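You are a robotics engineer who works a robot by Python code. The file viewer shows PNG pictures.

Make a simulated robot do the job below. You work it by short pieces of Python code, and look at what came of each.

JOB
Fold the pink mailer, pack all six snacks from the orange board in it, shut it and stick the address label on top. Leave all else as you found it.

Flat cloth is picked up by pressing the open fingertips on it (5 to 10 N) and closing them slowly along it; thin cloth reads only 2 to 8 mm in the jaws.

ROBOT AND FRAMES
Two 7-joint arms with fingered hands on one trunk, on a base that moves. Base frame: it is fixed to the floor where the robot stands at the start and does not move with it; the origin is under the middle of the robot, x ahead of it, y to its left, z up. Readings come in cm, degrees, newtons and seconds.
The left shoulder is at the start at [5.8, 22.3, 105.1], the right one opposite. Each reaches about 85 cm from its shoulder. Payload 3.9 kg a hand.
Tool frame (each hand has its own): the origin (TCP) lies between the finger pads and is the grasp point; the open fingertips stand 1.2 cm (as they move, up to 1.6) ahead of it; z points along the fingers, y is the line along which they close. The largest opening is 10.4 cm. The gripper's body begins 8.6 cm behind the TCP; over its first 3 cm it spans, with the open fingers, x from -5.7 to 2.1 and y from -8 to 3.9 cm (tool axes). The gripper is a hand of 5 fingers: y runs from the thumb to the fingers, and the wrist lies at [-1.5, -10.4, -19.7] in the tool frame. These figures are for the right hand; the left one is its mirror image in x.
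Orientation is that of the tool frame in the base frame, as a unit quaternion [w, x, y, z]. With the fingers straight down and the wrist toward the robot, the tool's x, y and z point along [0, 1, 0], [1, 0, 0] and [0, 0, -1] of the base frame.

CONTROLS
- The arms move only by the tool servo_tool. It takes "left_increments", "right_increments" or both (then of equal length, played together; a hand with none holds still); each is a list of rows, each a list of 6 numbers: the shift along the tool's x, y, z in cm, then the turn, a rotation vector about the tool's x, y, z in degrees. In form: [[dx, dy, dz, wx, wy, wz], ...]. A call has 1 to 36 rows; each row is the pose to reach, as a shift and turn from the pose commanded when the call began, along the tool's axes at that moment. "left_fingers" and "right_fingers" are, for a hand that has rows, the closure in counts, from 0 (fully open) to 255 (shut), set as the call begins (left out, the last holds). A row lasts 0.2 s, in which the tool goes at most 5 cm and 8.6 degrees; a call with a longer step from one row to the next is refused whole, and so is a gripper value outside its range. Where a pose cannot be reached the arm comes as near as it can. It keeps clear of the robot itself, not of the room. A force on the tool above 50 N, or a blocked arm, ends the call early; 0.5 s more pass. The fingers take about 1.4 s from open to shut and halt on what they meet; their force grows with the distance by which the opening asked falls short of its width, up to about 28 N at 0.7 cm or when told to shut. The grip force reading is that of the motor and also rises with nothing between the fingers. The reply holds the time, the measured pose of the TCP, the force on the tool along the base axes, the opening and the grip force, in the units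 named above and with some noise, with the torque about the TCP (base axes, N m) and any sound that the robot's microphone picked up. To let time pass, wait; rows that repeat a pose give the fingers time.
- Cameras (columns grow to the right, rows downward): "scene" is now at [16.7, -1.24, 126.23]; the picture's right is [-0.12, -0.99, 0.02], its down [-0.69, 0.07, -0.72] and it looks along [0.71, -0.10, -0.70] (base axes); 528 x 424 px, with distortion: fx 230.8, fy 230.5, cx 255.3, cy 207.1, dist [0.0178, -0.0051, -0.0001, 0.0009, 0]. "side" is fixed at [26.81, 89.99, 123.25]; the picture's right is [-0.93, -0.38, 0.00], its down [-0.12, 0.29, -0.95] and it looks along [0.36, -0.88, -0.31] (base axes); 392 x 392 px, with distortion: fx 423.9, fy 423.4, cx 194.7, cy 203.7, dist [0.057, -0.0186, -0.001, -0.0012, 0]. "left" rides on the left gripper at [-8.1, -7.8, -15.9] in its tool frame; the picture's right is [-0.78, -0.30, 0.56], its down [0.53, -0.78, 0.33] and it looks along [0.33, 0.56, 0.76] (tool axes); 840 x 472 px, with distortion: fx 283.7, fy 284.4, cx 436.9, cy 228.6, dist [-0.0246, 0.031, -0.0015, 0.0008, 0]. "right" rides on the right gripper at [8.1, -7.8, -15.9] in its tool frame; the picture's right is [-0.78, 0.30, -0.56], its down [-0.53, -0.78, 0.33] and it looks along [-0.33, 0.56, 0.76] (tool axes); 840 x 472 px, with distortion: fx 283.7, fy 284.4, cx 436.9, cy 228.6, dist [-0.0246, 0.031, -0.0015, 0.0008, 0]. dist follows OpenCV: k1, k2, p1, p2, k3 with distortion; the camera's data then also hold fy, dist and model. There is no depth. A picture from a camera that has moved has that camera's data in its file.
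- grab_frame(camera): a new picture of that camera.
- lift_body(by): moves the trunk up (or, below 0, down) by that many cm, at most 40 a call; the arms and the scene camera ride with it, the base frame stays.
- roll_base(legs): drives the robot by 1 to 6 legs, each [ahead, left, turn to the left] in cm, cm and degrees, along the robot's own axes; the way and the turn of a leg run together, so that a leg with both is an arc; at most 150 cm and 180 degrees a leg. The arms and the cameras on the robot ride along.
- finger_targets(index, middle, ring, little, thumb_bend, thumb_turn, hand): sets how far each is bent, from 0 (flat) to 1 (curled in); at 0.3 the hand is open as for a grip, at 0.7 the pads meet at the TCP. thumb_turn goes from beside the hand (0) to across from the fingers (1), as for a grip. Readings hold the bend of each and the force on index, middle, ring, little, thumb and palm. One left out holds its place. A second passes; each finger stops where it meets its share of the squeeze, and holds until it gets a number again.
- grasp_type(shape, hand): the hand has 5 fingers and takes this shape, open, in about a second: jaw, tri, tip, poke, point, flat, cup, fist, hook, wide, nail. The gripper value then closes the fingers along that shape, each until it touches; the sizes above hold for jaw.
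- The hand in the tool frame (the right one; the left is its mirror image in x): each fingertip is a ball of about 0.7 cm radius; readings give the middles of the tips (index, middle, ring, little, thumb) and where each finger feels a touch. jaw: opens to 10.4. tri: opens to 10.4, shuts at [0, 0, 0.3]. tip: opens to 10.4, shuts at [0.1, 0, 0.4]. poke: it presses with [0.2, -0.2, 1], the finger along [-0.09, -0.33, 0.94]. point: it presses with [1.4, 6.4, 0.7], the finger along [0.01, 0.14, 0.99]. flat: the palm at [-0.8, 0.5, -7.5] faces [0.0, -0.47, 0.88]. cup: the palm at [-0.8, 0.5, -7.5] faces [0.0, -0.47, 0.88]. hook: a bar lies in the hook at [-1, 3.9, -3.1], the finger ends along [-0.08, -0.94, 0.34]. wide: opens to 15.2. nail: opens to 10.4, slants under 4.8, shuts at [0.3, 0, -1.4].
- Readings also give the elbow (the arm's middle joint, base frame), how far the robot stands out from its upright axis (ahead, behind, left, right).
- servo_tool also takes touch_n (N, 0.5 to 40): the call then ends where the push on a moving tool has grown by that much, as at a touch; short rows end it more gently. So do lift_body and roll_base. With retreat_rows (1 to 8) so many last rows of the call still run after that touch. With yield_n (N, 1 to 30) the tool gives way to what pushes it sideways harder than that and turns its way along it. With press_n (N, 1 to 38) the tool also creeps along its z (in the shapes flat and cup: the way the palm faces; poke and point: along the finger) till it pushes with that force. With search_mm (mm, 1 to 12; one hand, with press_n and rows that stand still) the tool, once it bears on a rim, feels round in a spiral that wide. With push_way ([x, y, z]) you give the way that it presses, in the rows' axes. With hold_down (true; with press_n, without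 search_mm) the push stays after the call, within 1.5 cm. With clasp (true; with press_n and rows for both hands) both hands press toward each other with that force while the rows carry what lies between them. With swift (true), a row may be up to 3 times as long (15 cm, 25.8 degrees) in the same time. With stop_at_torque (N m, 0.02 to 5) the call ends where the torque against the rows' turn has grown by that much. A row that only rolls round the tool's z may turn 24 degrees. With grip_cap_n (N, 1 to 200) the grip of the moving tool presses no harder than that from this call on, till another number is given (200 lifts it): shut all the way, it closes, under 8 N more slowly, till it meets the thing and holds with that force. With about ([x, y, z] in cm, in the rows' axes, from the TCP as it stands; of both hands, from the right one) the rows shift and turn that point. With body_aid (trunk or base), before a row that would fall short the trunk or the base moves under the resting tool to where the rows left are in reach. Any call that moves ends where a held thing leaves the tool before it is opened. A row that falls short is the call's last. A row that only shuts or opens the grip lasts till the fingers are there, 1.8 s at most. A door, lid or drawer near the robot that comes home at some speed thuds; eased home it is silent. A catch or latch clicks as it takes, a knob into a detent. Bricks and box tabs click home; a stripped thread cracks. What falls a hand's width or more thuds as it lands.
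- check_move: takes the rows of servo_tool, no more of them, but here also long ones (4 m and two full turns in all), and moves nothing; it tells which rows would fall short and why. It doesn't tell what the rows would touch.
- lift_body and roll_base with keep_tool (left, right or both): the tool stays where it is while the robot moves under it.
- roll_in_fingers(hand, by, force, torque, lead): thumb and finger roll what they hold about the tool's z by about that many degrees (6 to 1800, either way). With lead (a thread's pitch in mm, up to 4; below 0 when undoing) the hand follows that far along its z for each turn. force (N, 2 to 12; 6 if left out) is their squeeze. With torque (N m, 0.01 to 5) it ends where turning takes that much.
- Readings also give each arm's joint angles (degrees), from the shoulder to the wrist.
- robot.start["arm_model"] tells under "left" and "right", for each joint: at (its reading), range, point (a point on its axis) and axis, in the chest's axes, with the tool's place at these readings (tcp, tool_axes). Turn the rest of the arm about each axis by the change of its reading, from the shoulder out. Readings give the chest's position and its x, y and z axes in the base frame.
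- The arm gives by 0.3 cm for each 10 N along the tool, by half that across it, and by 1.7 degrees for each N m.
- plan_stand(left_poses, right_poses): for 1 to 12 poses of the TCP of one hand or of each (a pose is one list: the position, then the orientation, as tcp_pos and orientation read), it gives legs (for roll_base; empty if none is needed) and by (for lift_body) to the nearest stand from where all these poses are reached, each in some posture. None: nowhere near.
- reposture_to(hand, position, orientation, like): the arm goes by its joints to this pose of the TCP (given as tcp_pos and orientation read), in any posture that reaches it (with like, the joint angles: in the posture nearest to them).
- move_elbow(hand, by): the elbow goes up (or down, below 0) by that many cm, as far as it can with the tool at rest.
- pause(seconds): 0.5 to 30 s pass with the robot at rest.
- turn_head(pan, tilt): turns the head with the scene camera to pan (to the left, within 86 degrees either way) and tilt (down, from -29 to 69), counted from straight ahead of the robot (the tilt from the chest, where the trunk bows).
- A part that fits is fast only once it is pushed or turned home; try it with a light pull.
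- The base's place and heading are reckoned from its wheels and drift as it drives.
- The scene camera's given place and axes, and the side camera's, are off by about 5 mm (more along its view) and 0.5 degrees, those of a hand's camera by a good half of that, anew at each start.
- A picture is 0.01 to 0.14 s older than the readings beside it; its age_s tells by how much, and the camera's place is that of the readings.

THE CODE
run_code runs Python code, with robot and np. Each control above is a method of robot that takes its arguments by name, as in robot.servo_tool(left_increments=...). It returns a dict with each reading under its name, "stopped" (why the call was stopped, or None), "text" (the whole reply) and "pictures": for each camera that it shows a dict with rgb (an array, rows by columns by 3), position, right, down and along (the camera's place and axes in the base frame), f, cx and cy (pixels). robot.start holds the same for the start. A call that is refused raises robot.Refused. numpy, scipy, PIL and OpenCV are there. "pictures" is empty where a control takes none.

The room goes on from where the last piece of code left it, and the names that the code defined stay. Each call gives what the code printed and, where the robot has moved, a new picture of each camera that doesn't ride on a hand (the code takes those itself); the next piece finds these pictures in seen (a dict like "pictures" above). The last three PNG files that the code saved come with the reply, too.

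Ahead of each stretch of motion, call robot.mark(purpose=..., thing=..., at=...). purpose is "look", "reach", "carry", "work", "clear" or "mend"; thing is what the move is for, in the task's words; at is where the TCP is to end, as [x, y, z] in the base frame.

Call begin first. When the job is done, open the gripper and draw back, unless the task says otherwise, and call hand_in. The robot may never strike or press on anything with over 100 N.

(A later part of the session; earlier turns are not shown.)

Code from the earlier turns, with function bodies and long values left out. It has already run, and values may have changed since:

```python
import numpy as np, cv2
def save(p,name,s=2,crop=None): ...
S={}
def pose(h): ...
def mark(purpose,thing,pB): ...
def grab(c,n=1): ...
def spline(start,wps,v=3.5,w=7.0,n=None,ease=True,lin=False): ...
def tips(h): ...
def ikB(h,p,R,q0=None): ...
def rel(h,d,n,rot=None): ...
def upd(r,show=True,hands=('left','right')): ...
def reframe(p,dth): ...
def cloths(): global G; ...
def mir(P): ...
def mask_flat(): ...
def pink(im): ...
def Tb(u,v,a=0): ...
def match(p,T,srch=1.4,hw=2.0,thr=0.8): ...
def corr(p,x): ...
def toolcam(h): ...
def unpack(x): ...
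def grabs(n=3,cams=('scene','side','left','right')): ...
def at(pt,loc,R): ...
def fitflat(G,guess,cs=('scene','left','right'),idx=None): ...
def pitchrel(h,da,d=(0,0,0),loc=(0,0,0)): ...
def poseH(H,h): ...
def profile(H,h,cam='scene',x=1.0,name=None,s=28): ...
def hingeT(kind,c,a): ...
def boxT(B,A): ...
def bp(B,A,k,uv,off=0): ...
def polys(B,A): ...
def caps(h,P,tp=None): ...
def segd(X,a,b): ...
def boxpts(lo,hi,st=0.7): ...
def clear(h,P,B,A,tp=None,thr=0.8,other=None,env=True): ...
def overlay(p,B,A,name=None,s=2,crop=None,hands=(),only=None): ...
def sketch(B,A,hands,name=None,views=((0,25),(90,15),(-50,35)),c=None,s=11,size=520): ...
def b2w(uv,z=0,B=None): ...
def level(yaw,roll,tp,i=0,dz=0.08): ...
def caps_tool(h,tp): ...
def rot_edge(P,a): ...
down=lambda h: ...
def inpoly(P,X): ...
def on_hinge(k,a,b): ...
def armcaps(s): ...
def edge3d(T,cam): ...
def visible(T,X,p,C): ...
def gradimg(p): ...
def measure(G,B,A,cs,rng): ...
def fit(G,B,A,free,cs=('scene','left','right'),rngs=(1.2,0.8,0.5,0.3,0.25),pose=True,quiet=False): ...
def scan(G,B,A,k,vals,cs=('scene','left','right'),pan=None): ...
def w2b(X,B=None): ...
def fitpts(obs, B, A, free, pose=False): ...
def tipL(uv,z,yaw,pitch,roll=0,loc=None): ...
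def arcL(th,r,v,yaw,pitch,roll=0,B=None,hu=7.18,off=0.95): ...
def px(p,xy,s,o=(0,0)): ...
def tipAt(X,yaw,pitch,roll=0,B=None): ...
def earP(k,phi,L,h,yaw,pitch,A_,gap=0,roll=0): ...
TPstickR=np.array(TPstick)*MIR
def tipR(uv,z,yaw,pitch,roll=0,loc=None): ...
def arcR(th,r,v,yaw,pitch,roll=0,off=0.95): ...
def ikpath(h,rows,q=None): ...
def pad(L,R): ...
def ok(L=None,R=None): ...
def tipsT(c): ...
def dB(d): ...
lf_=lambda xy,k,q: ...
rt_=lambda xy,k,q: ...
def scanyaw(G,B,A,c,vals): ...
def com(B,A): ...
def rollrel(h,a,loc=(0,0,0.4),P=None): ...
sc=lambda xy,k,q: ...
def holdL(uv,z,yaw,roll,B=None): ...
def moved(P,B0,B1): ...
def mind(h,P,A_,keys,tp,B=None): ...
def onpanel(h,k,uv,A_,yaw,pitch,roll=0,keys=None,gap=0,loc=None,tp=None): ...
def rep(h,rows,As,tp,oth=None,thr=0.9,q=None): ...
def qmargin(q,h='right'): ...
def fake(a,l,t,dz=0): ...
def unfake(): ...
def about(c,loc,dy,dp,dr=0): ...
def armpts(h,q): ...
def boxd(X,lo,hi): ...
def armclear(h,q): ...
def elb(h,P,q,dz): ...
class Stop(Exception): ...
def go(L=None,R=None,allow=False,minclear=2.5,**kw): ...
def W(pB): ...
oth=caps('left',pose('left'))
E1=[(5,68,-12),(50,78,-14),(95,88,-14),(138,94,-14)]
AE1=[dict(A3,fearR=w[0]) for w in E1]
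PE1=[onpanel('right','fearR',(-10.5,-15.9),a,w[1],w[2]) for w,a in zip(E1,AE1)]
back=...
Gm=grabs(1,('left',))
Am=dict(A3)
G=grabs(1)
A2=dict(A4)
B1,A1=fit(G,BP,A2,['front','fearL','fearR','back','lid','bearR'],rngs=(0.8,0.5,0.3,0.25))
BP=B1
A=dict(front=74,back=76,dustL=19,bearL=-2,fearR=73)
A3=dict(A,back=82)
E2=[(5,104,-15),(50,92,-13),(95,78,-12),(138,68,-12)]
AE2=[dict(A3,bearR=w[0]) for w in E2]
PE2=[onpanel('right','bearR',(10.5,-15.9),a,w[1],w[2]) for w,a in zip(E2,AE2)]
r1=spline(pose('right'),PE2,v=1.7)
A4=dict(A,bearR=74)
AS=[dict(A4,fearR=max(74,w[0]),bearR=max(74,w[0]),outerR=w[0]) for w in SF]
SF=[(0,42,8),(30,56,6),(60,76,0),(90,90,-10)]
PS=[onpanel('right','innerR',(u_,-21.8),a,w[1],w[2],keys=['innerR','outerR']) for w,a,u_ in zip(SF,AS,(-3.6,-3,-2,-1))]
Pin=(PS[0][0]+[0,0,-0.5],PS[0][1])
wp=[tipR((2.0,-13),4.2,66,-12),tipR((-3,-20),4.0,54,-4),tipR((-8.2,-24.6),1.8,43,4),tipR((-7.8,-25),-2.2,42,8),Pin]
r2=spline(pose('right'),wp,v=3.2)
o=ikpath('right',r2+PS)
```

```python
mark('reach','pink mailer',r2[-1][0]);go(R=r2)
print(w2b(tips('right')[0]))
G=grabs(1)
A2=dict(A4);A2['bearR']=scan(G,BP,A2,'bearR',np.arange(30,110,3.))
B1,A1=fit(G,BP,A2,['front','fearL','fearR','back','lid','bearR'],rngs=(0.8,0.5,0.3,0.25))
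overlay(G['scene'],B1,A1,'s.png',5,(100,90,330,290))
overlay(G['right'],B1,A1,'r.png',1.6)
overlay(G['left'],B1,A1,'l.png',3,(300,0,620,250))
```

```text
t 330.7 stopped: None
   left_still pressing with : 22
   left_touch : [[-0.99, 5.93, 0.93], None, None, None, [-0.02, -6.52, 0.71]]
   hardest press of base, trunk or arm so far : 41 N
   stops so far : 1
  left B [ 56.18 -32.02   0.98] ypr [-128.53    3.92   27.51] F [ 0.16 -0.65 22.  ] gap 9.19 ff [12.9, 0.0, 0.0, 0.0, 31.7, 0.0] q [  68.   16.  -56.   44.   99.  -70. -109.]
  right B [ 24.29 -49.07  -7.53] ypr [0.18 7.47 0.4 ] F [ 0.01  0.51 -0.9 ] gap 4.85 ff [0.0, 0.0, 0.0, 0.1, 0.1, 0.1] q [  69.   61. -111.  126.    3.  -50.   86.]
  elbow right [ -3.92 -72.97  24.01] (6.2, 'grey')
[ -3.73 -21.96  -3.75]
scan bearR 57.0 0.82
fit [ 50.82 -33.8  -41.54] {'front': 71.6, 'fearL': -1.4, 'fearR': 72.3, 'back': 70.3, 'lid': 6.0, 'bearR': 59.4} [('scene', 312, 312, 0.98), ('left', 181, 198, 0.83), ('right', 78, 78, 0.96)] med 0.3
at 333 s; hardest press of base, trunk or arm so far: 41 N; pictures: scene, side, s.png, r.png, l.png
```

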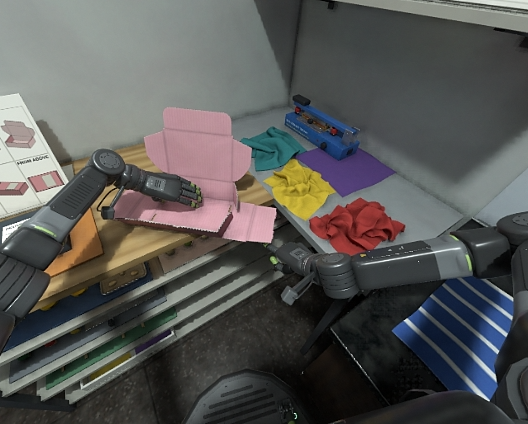

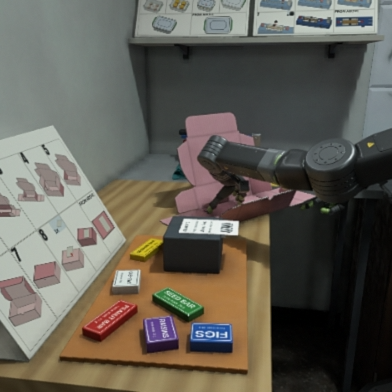

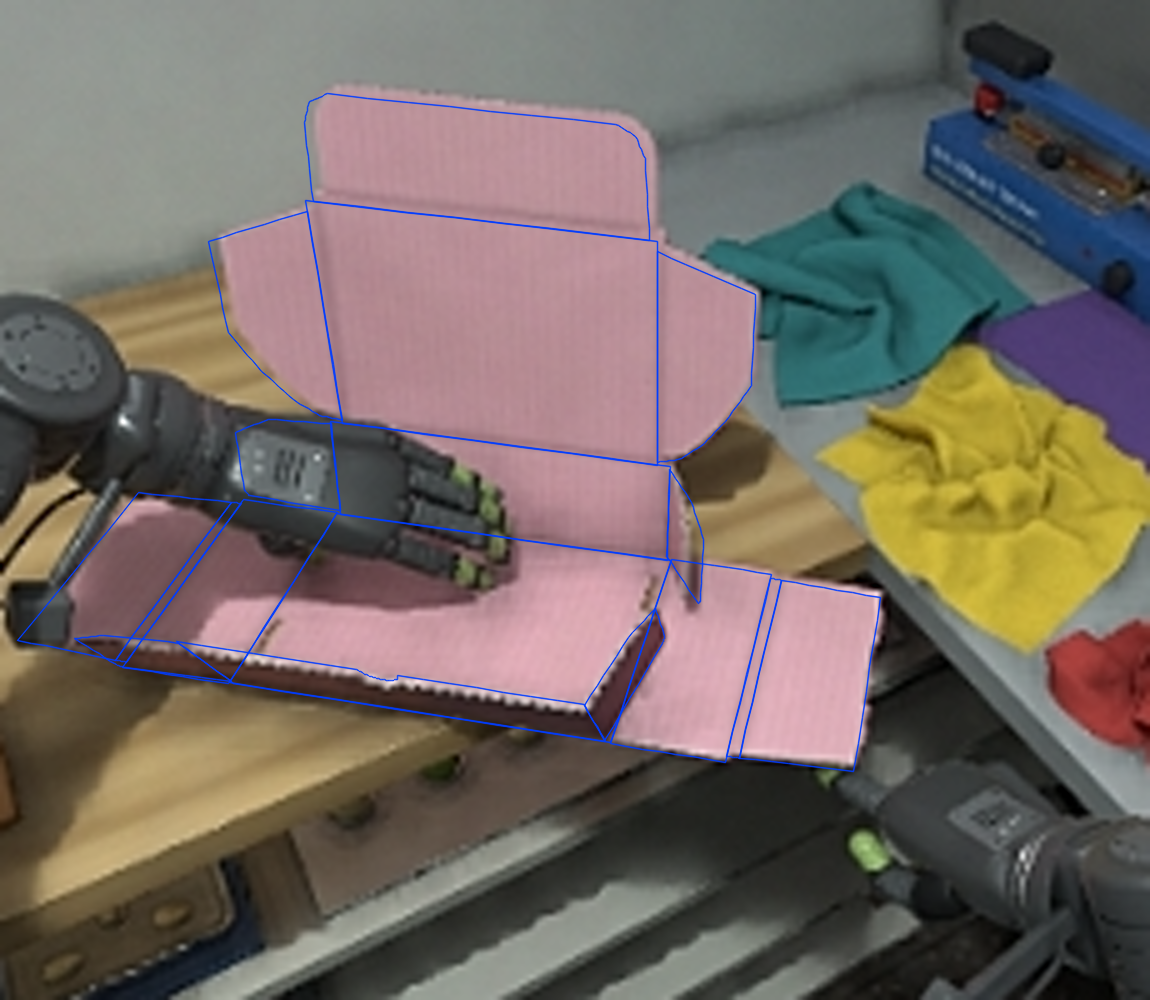

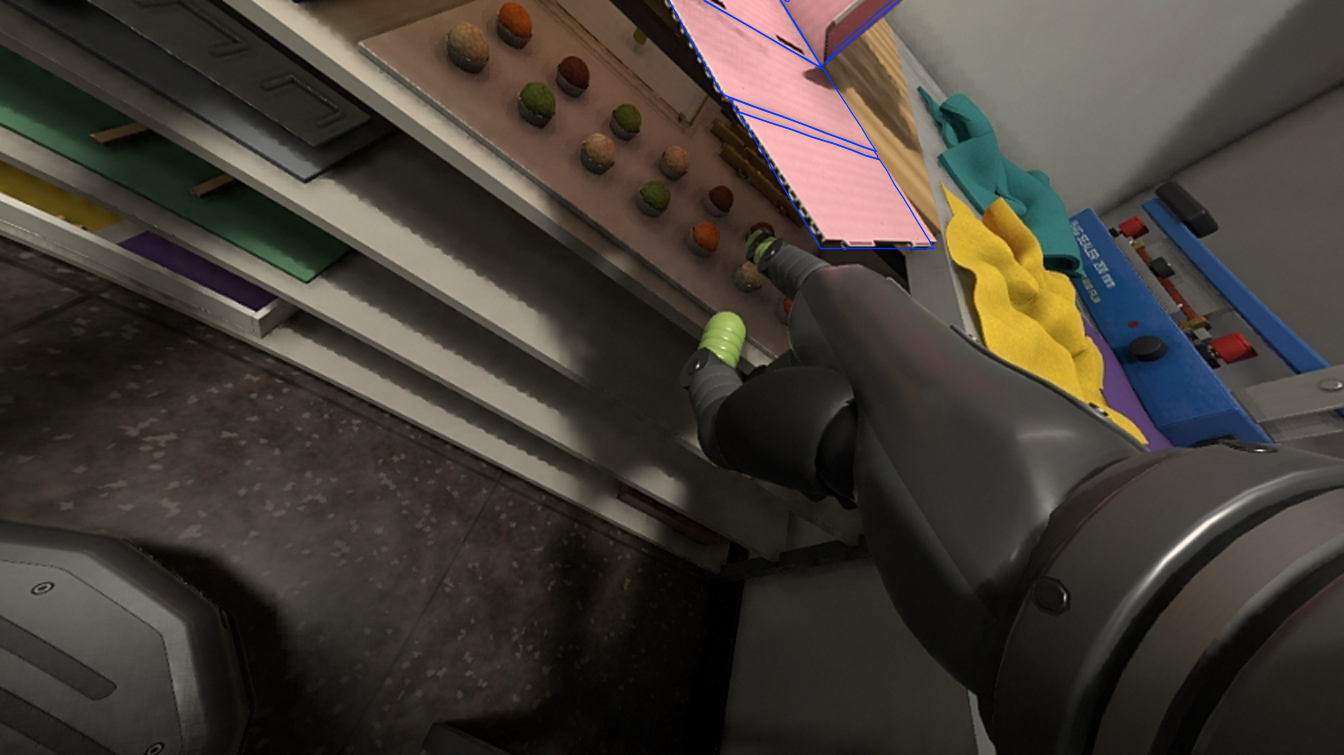

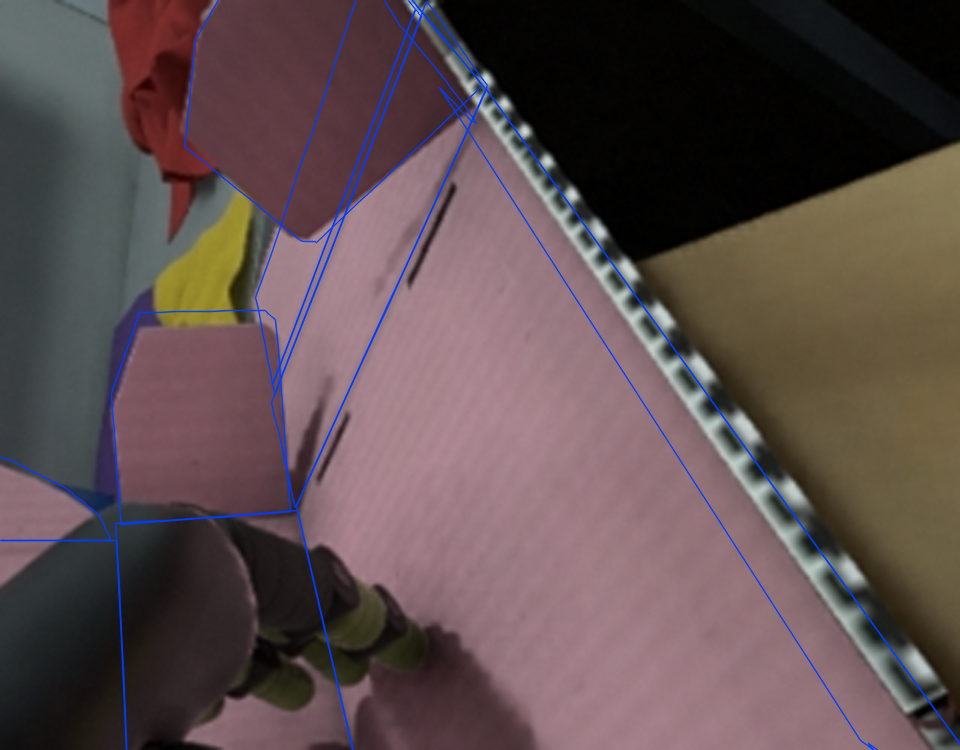

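```python
BP=np.array([50.9,-33.87,-41.55]);A=dict(front=72,back=73,dustL=19,bearL=-2,fearR=72,bearR=60)
AS=[dict(A,fearR=max(72,w[0]),bearR=max(60,w[0]),outerR=w[0]) for w in SF]
PS=[onpanel('right','innerR',(u_,-21.8),a,w[1],w[2],keys=['innerR','outerR']) for w,a,u_ in zip(SF,AS,(-3.6,-3,-2,-1))]
r=spline(pose('right'),PS,v=2.0,w=7)
print(len(r))
mark('work','pink mailer',r[-1][0]);go(R=r)
print(w2b(tips('right')[0]),S['right_fingertips'][0])
G=grabs(1)
A2=dict(A,outerR=85,fearR=86,bearR=86,stripR=3,innerR=2);A2['outerR']=scan(G,BP,A2,'outerR',np.arange(60,100,2.))
FR4=['front','fearR','back','lid','bearR','outerR','stripR']
B1,A1=fit(G,BP,A2,FR4,rngs=(0.8,0.5,0.3,0.25))
overlay(G['scene'],B1,A1,'s.png',5,(100,90,330,290))
overlay(G['right'],B1,A1,'r.png',1.6)
overlay(G['left'],B1,A1,'l.png',3,(250,0,620,250))
```

```text
13
t 337.2 stopped: None
   left_still pressing with : 22
   left_touch : [[-1.0, 5.89, 0.89], None, None, None, [0.01, -6.4, 0.68]]
   right_touch : [[0.92, 10.87, -3.18], None, None, None, None]
   hardest press of base, trunk or arm so far : 41 N
   stops so far : 1
  left B [ 56.21 -32.03   0.99] ypr [-128.53    3.92   27.51] F [-1.02 -0.9  23.1 ] gap 9.19 ff [13.1, 0.1, 0.0, 0.0, 30.9, 0.0] q [  68.   17.  -56.   44.   99.  -70. -109.]
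  right B [ 36.25 -50.85   9.56] ypr [ 48.27 -10.01  -0.25] F [-0.99 -0.29 -0.1 ] gap 5.15 ff [0.8, 0.0, 0.0, 0.0, 0.0, 0.0] q [ 108.   43. -113.   93.  111.  -52.  -25.]
  elbow right [  5.89 -69.37  37.56] (8.6, 'shelf')
[ -1.06 -11.87  10.76] [1.39, 10.18, -3.02]
scan outerR 90.0 0.87
fit [ 50.82 -33.83 -41.34] {'front': 71.6, 'fearR': 85.1, 'back': 70.0, 'lid': 2.1, 'bearR': 89.0, 'outerR': 90.0, 'stripR': 1.0} [('scene', 300, 301, 0.98), ('left', 225, 230, 0.93), ('right', 192, 196, 0.85)] med 0.27
at 339 s; hardest press of base, trunk or arm so far: 41 N; pictures: scene, side, s.png, r.png, l.png
```

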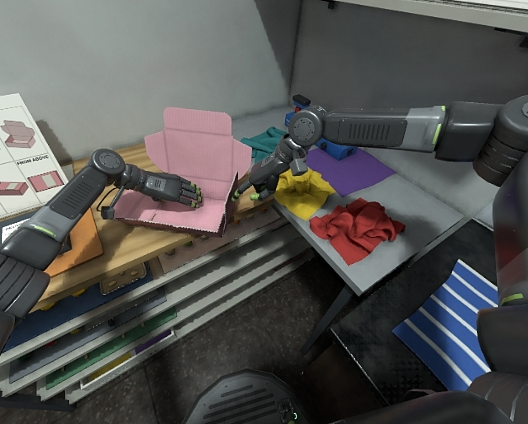

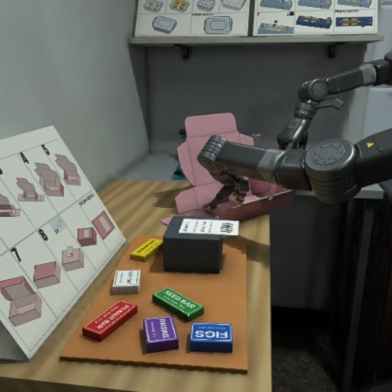

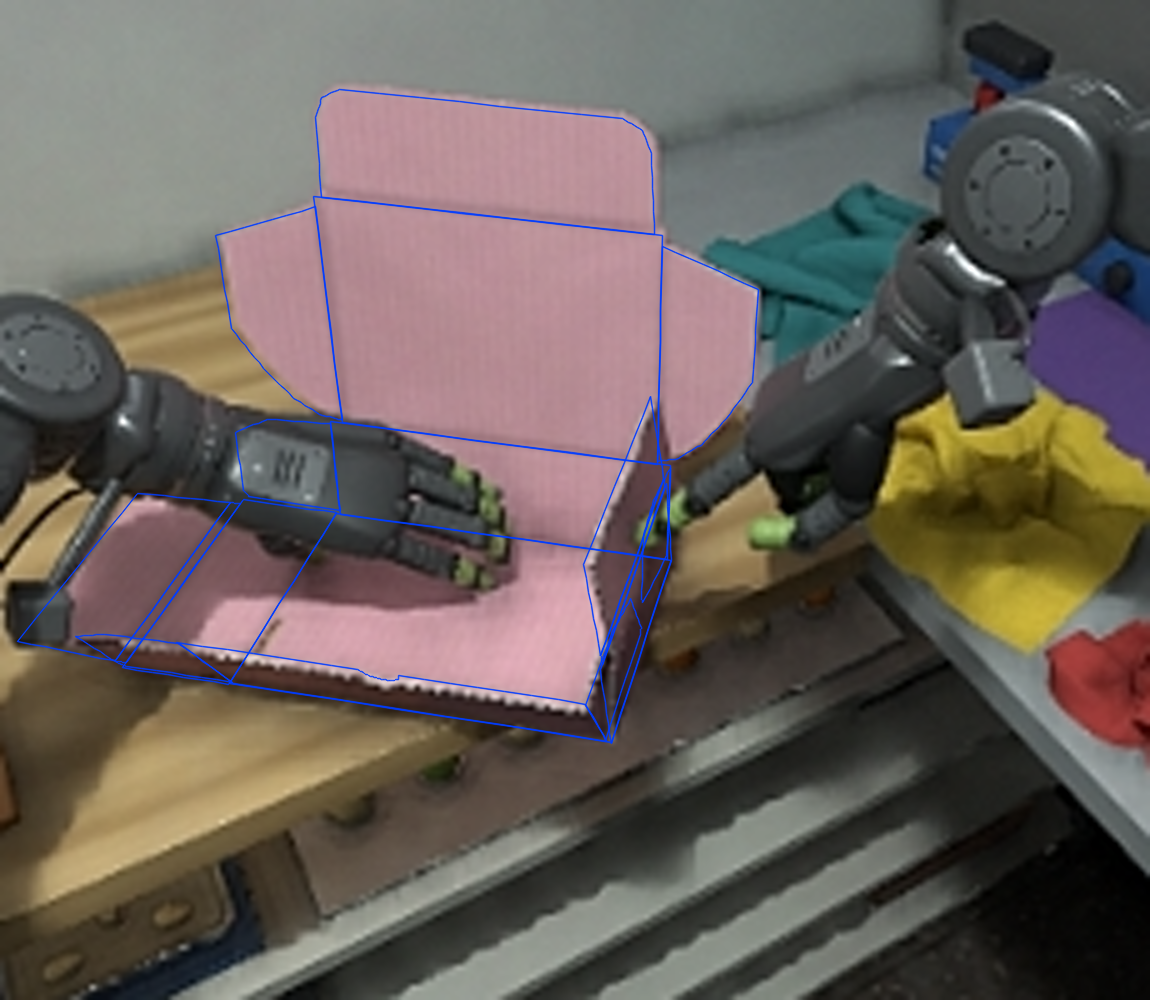

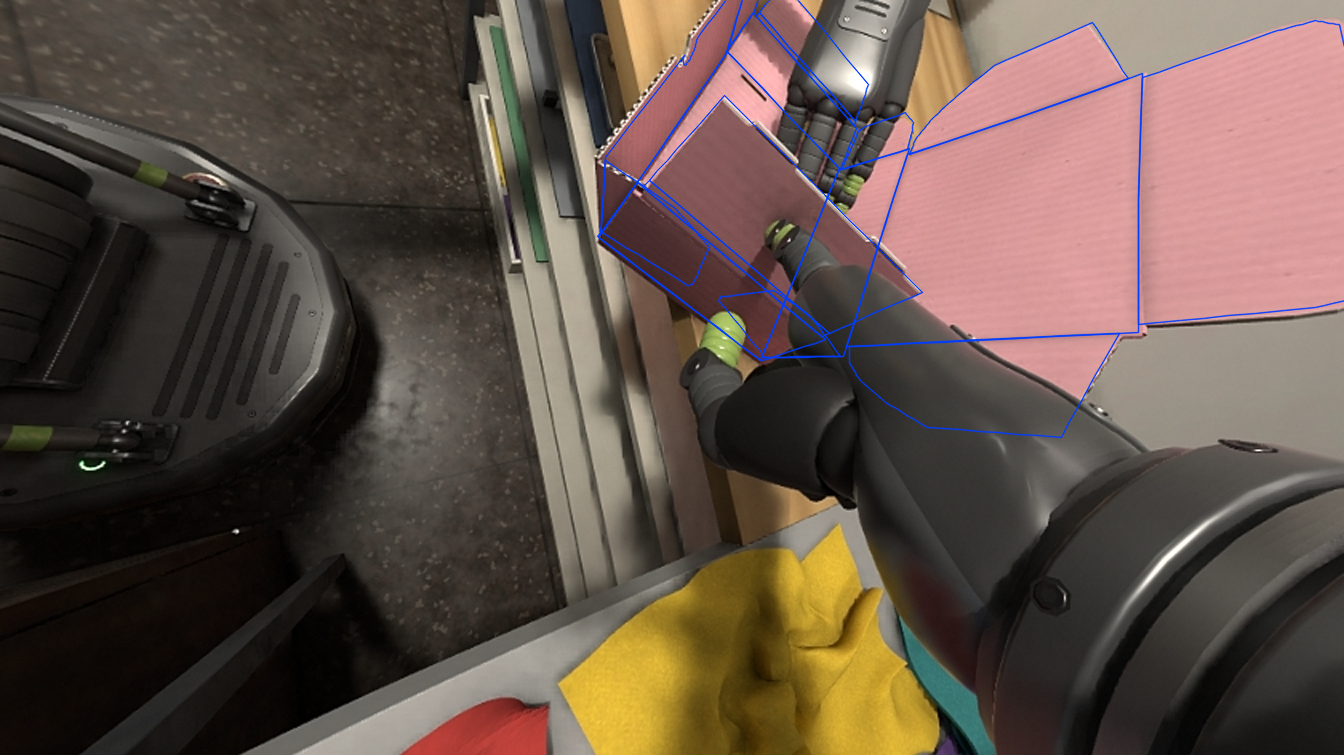

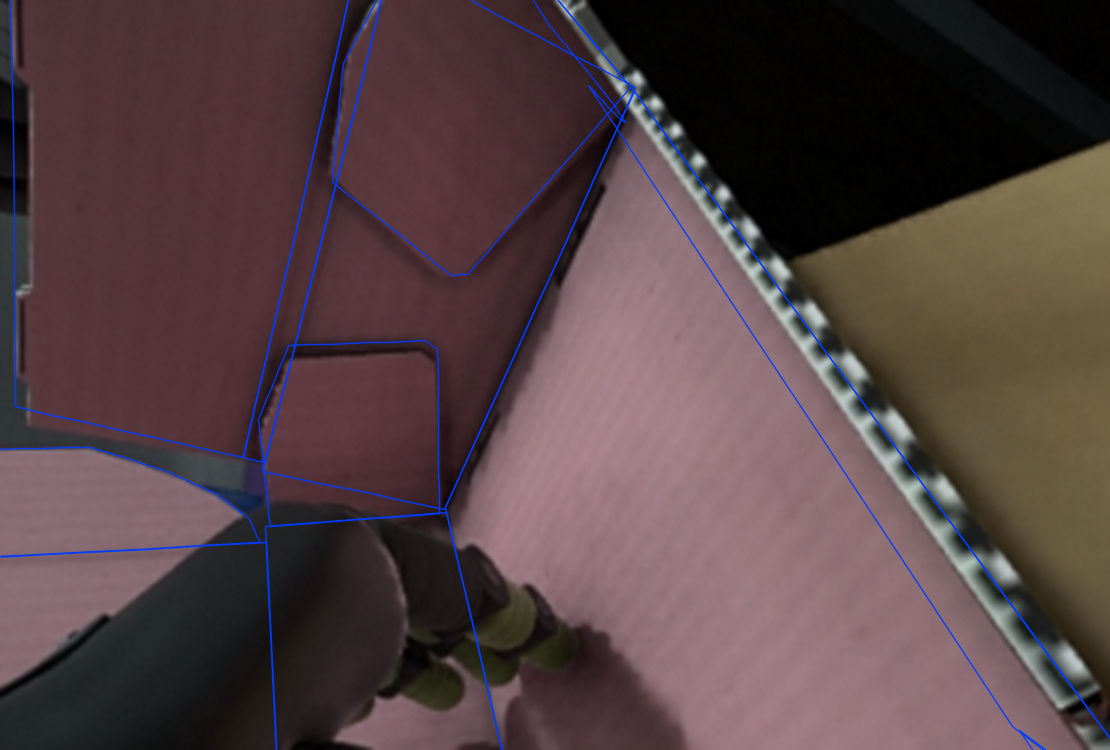

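```python
BP=B1;A=dict(front=72,back=71,dustL=19,bearL=-2,fearR=88,bearR=88,outerR=90)
RW=[(10,35,3.9,-14),(25,65,3.8,-24),(40,85,3.8,-36)]
AR=[dict(A,stripR=w[0],innerR=w[1],outerR=92) for w in RW]
PR_=[onpanel('right','innerR',(-1,-18.52-w[2]),a,88,w[3],keys=['innerR']) for w,a in zip(RW,AR)]
rep('right',PR_,AR,TPstickR,caps('left',pose('left')),thr=1.2)
print([clear('left',pose('left'),BP,dict(a,outerR=105),thr=2,env=False).keys() for a in AR])
r=spline(pose('right'),PR_,v=1.6,w=6)
print(len(r),[armclear('right',x[0]) for x in ikpath('right',r)][::2])
mark('work','pink mailer',r[-1][0]);go(R=r)
print(w2b(tips('right')[0]),S['right_fingertips'][0])
G=grabs(1)
overlay(G['scene'],BP,AR[-1],'s.png',6,(130,130,310,280))
overlay(G['right'],BP,AR[-1],'r.png',2.5,(250,0,700,300))
overlay(G['left'],BP,AR[-1],'l.png',3,(250,0,620,250))
```

```text
[-1.   -8.75 10.7 ] [ 108.   35. -113.   88.  111.  -55.  -19.] 0.0 {'innerR:index2': 0.03}
[-1.   -6.92  8.12] [ 107.   25. -114.   79.  111.  -63.  -16.] 0.0 {'innerR:index2': 0.02}
[-1.   -6.96  5.66] [ 106.   15. -116.   69.  111.  -74.  -17.] 0.0 {'innerR:index2': 0.02}
[dict_keys(['base:thumb2', 'base:index2', 'outerL:thumb2', 'base:middle2', 'back:ring2', 'base:ring2']), dict_keys(['base:thumb2', 'base:index2', 'outerL:thumb2', 'base:middle2', 'innerR:middle1', 'innerR:middle2', 'innerR:ring2']), dict_keys(['base:thumb2', 'base:index2', 'outerL:thumb2', 'base:middle2', 'back:ring2', 'base:ring2'])]
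7 [(9.0, 'shelf'), (11.2, 'shelf'), (15.8, 'shelf'), (19.0, 'shelf')]
t 342.2 stopped: None
   left_still pressing with : 22
   left_touch : [[-1.05, 5.95, 1.09], None, None, None, [-0.02, -6.49, 0.73]]
   right_touch : [[1.45, 10.74, -2.92], None, None, None, None]
   hardest press of base, trunk or arm so far : 41 N
   stops so far : 1
  left B [ 56.17 -32.02   0.99] ypr [-128.68    3.86   27.64] F [ 1.36 -0.81 21.6 ] gap 9.2 ff [12.9, 0.1, 0.0, 0.2, 30.5, 0.0] q [  68.   16.  -56.   43.  100.  -70. -110.]
  right B [ 40.46 -45.97  10.57] ypr [ 45.26 -30.91  -0.39] F [ 2.96 -7.92 25.5 ] gap 5.15 ff [25.8, 0.0, 0.1, 0.1, 0.1, 0.1] q [ 109.   17. -117.   71.  114.  -69.  -17.]
  elbow right [ 15.86 -58.54  39.69] (18.3, 'shelf')
[-0.39 -5.79  7.98] [1.25, 10.01, -2.98]
at 344 s; hardest press of base, trunk or arm so far: 41 N; pictures: scene, side, s.png, r.png, l.png
```

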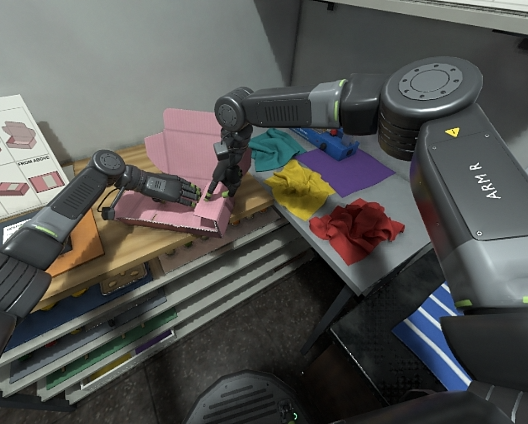

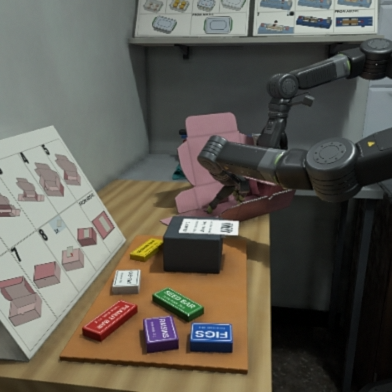

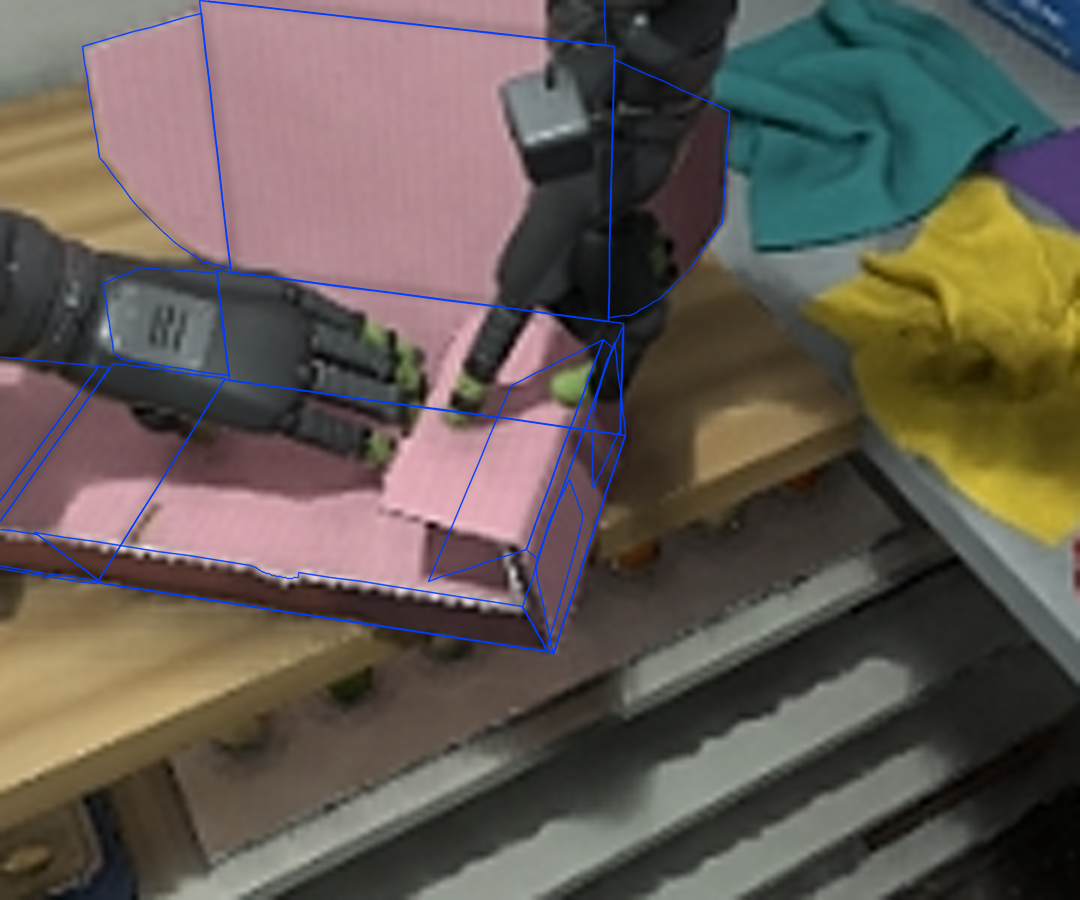

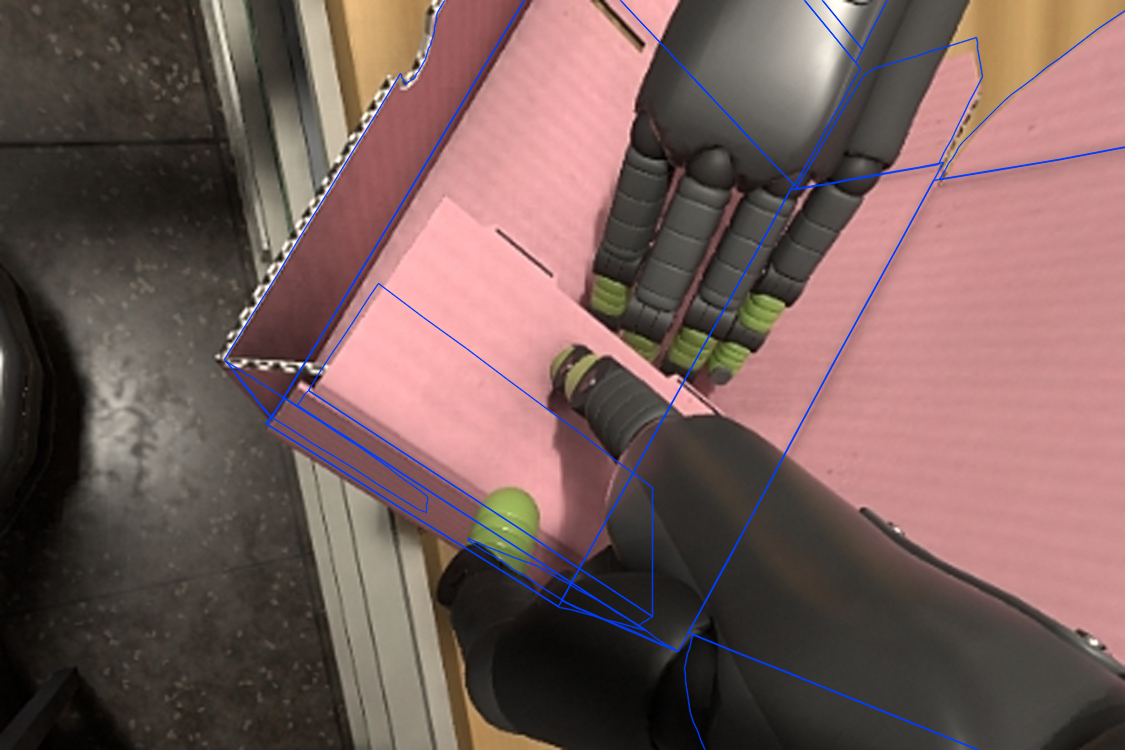

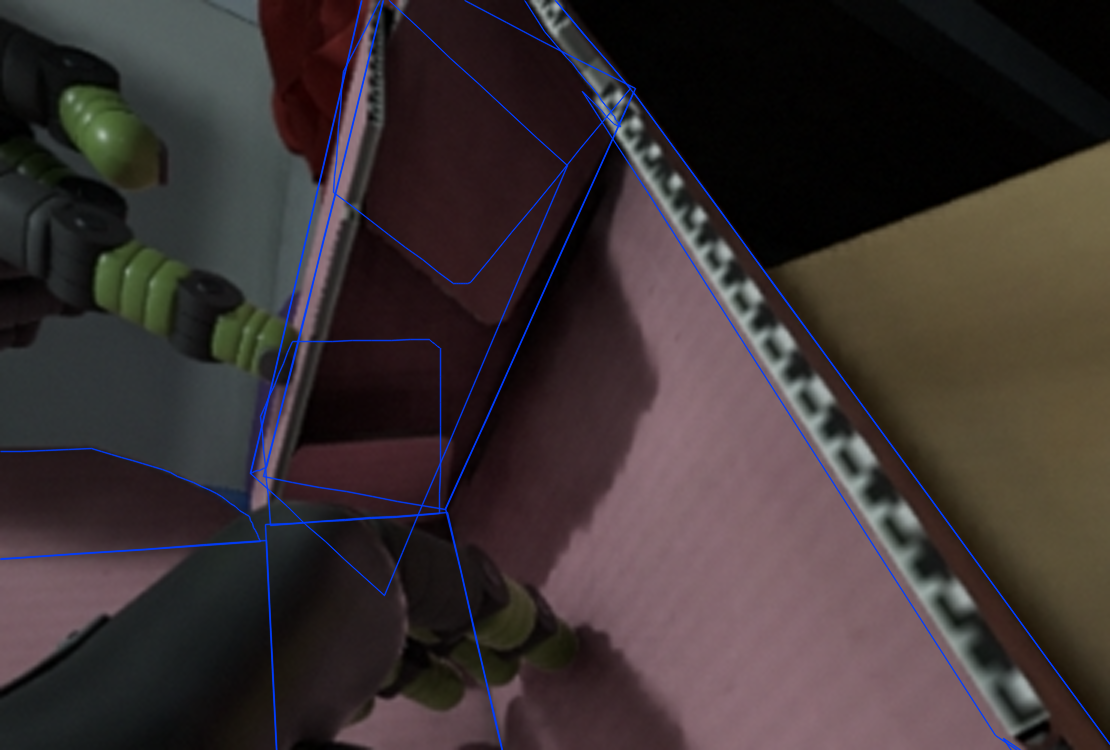

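```python
rt_=lambda xy,k,q:(*px(G['right'],xy,2.5,(250,0)),k,q)
lf_=lambda xy,k,q:(*px(G['left'],xy,3,(250,0)),k,q)
sc=lambda xy,k,q:(*px(G['scene'],xy,6,(130,130)),k,q)
obs=[rt_((446,197),'innerR',(-6.54,-24.86)),rt_((320,385),'innerR',(-6.85,-18.52)),rt_((300,383),'outerR',(-7.26,-17.83)),rt_((220,356),'front',(-13.63,-11.02)),sc((383,505),'innerR',(-6.54,-24.86)),sc((518,538),'innerR',(-6.85,-18.52)),
lf_((497,322),'fearR',(-7.6,-17.7)),lf_((450,437),'bearR',(7.6,-17.7))]
B2,A2=fitpts(obs,BP,dict(A,outerR=98,stripR=20,innerR=60,fearR=100,bearR=120),['outerR','stripR','innerR','front','fearR','bearR'])
B1,A1=fit(G,BP,A2,['outerR','stripR','innerR','front','fearR','bearR','back','lid'],rngs=(0.4,0.3,0.25),pose=False)
overlay(G['right'],BP,A1,'r.png',4,(300,40,600,290))
overlay(G['left'],BP,A1,'l.png',5,(300,0,520,220))
save(G['left'],'l2.png',5,(300,0,520,220))
```

```text
pts [ 50.82 -33.83 -41.34] {'outerR': np.float64(98.3), 'stripR': np.float64(-9.5), 'innerR': np.float64(84.3), 'front': np.float64(71.5), 'fearR': np.float64(117.7), 'bearR': np.float64(120.7)} [-1.7 -1.6 -2.9 -1.2 -2.  -1.1 -0.5  0.1 -0.7  0.3  0.3  1.1 -0.4  1.1  1.2 -0.2]
fit [ 50.82 -33.83 -41.34] {'outerR': 98.4, 'stripR': -2.2, 'innerR': 78.5, 'front': 71.2, 'fearR': 118.8, 'bearR': 119.7, 'back': 70.3, 'lid': 1.7} [('scene', 236, 237, 0.98), ('left', 222, 232, 0.92), ('right', 121, 123, 0.88)] med 0.22
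at 344 s; hardest press of base, trunk or arm so far: 41 N; pictures: r.png, l.png, l2.png
```

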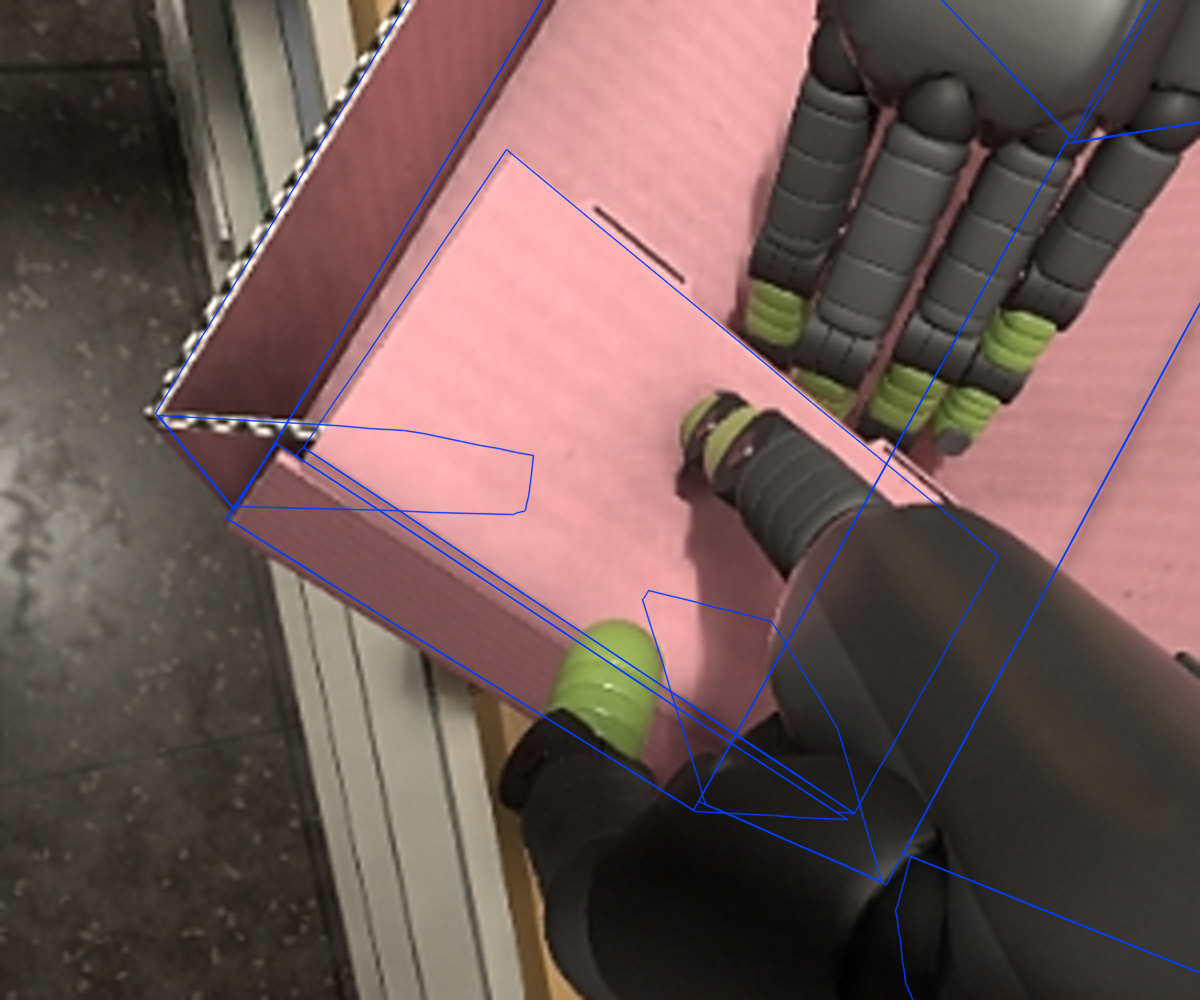

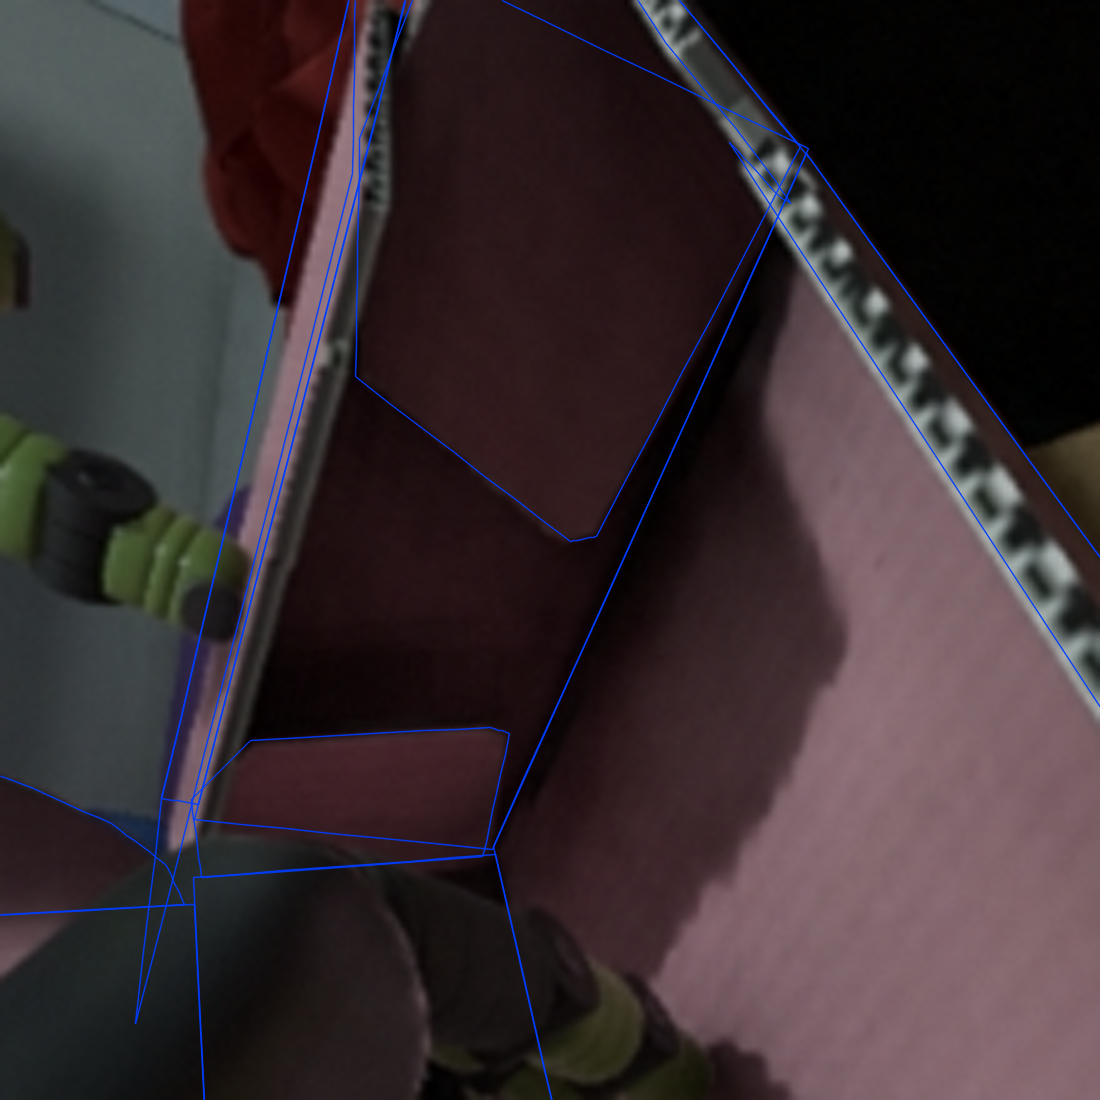

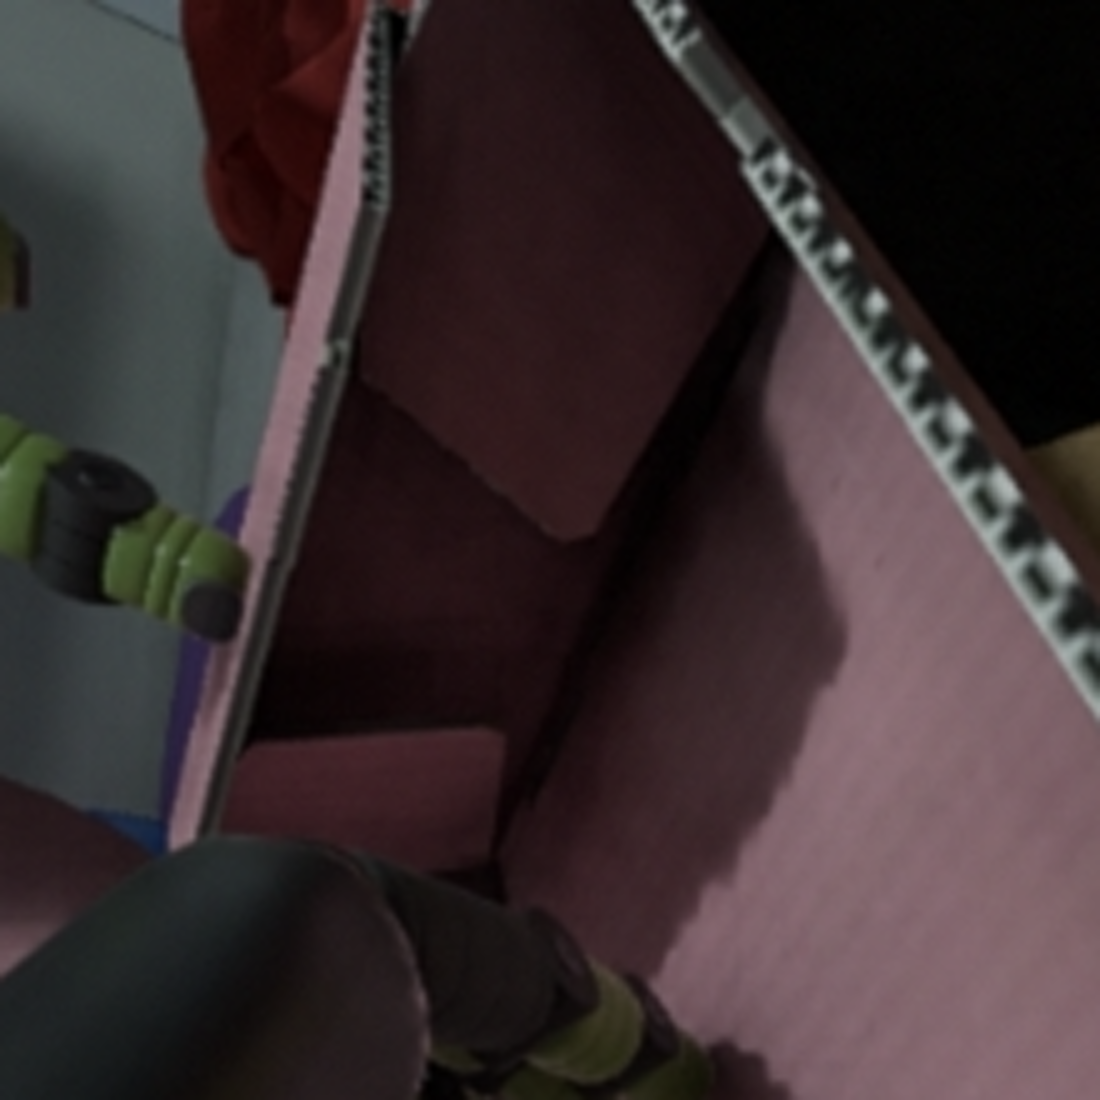

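```python
A=dict(front=71,back=71,dustL=19,bearL=-2,fearR=80,bearR=80,outerR=55,stripR=0,innerR=45)
wp=[tipR((-0.8,-8.3),10.4,88,-24),tipR((-1,-13),11.3,86,-14),tipR((-2.5,-18.2),10,80,-8),tipR((-9.5,-17),7.5,66,-6),tipR((-11.3,-8),4.9,58,-4)]
r=spline(PR_[-1],wp,v=2.8)
print(len(r),[clear('right',P,BP,A,tp=TPstickR,thr=0.8) for P in r[6:]],[int(qmargin(x[0])) for x in ikpath('right',r)],[armclear('right',x[0])[0] for x in ikpath('right',r)])
mark('mend','pink mailer',r[-1][0]);go(R=r,baseR=PR_[-1])
print(w2b(tips('right')[0]))
G=grabs(1)
A2=dict(A);A2['outerR']=scan(G,BP,A2,'outerR',np.arange(40,90,2.),pan=['outerR']);A2['innerR']=scan(G,BP,A2,'innerR',np.arange(10,80,3.))
FR5=['outerR','stripR','innerR','front','fearR','bearR','back','lid']
B1,A1=fit(G,BP,A2,FR5,rngs=(0.8,0.5,0.3,0.25))
overlay(G['scene'],B1,A1,'s.png',6,(130,130,310,280))
overlay(G['right'],B1,A1,'r.png',1.6)
overlay(G['left'],B1,A1,'l.png',3,(250,0,620,250))
```

```text
15 [{}, {}, {}, {}, {}, {}, {}, {}, {}] [30, 32, 34, 35, 35, 34, 32, 25, 19, 15, 12, 12, 13, 16, 17] [18.0, 14.7, 11.5, 9.0, 7.5, 6.6, 6.5, 6.6, 6.8, 7.0, 7.7, 9.1, 10.8, 12.6, 13.6]
t 349.0 stopped: None
   left_still pressing with : 22
   left_touch : [[-0.99, 5.9, 0.9], None, None, None, [-0.05, -6.44, 0.71]]
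   hardest press of base, trunk or arm so far : 41 N
   stops so far : 1
  left B [ 56.21 -32.01   0.99] ypr [-128.72    3.74   27.62] F [ 0.99 -0.63 23.  ] gap 9.17 ff [13.3, 0.1, 0.0, 0.0, 31.2, 0.0] q [  68.   16.  -56.   43.   99.  -70. -110.]
  right B [ 27.78 -36.35   2.75] ypr [17.15 -4.03 -0.36] F [-0.24 -0.15  0.1 ] gap 4.79 ff [0.0, 0.0, 0.0, 0.0, 0.0, 0.0] q [  97.   36. -114.  126.   47.  -56.   72.]
  elbow right [  9.71 -67.19  33.98] (12.5, 'shelf')
[-11.5   -8.16   4.54]
scan outerR 88.0 0.63
scan innerR 79.0 0.41
fit [ 51.04 -33.95 -41.4 ] {'outerR': 92.0, 'stripR': -54.3, 'innerR': 129.2, 'front': 69.1, 'fearR': 75.4, 'bearR': 79.2, 'back': 71.7, 'lid': 0.4} [('scene', 278, 297, 0.89), ('left', 231, 244, 0.86), ('right', 123, 137, 0.8)] med 0.17
at 351 s; hardest press of base, trunk or arm so far: 41 N; pictures: scene, side, s.png, r.png, l.png
```

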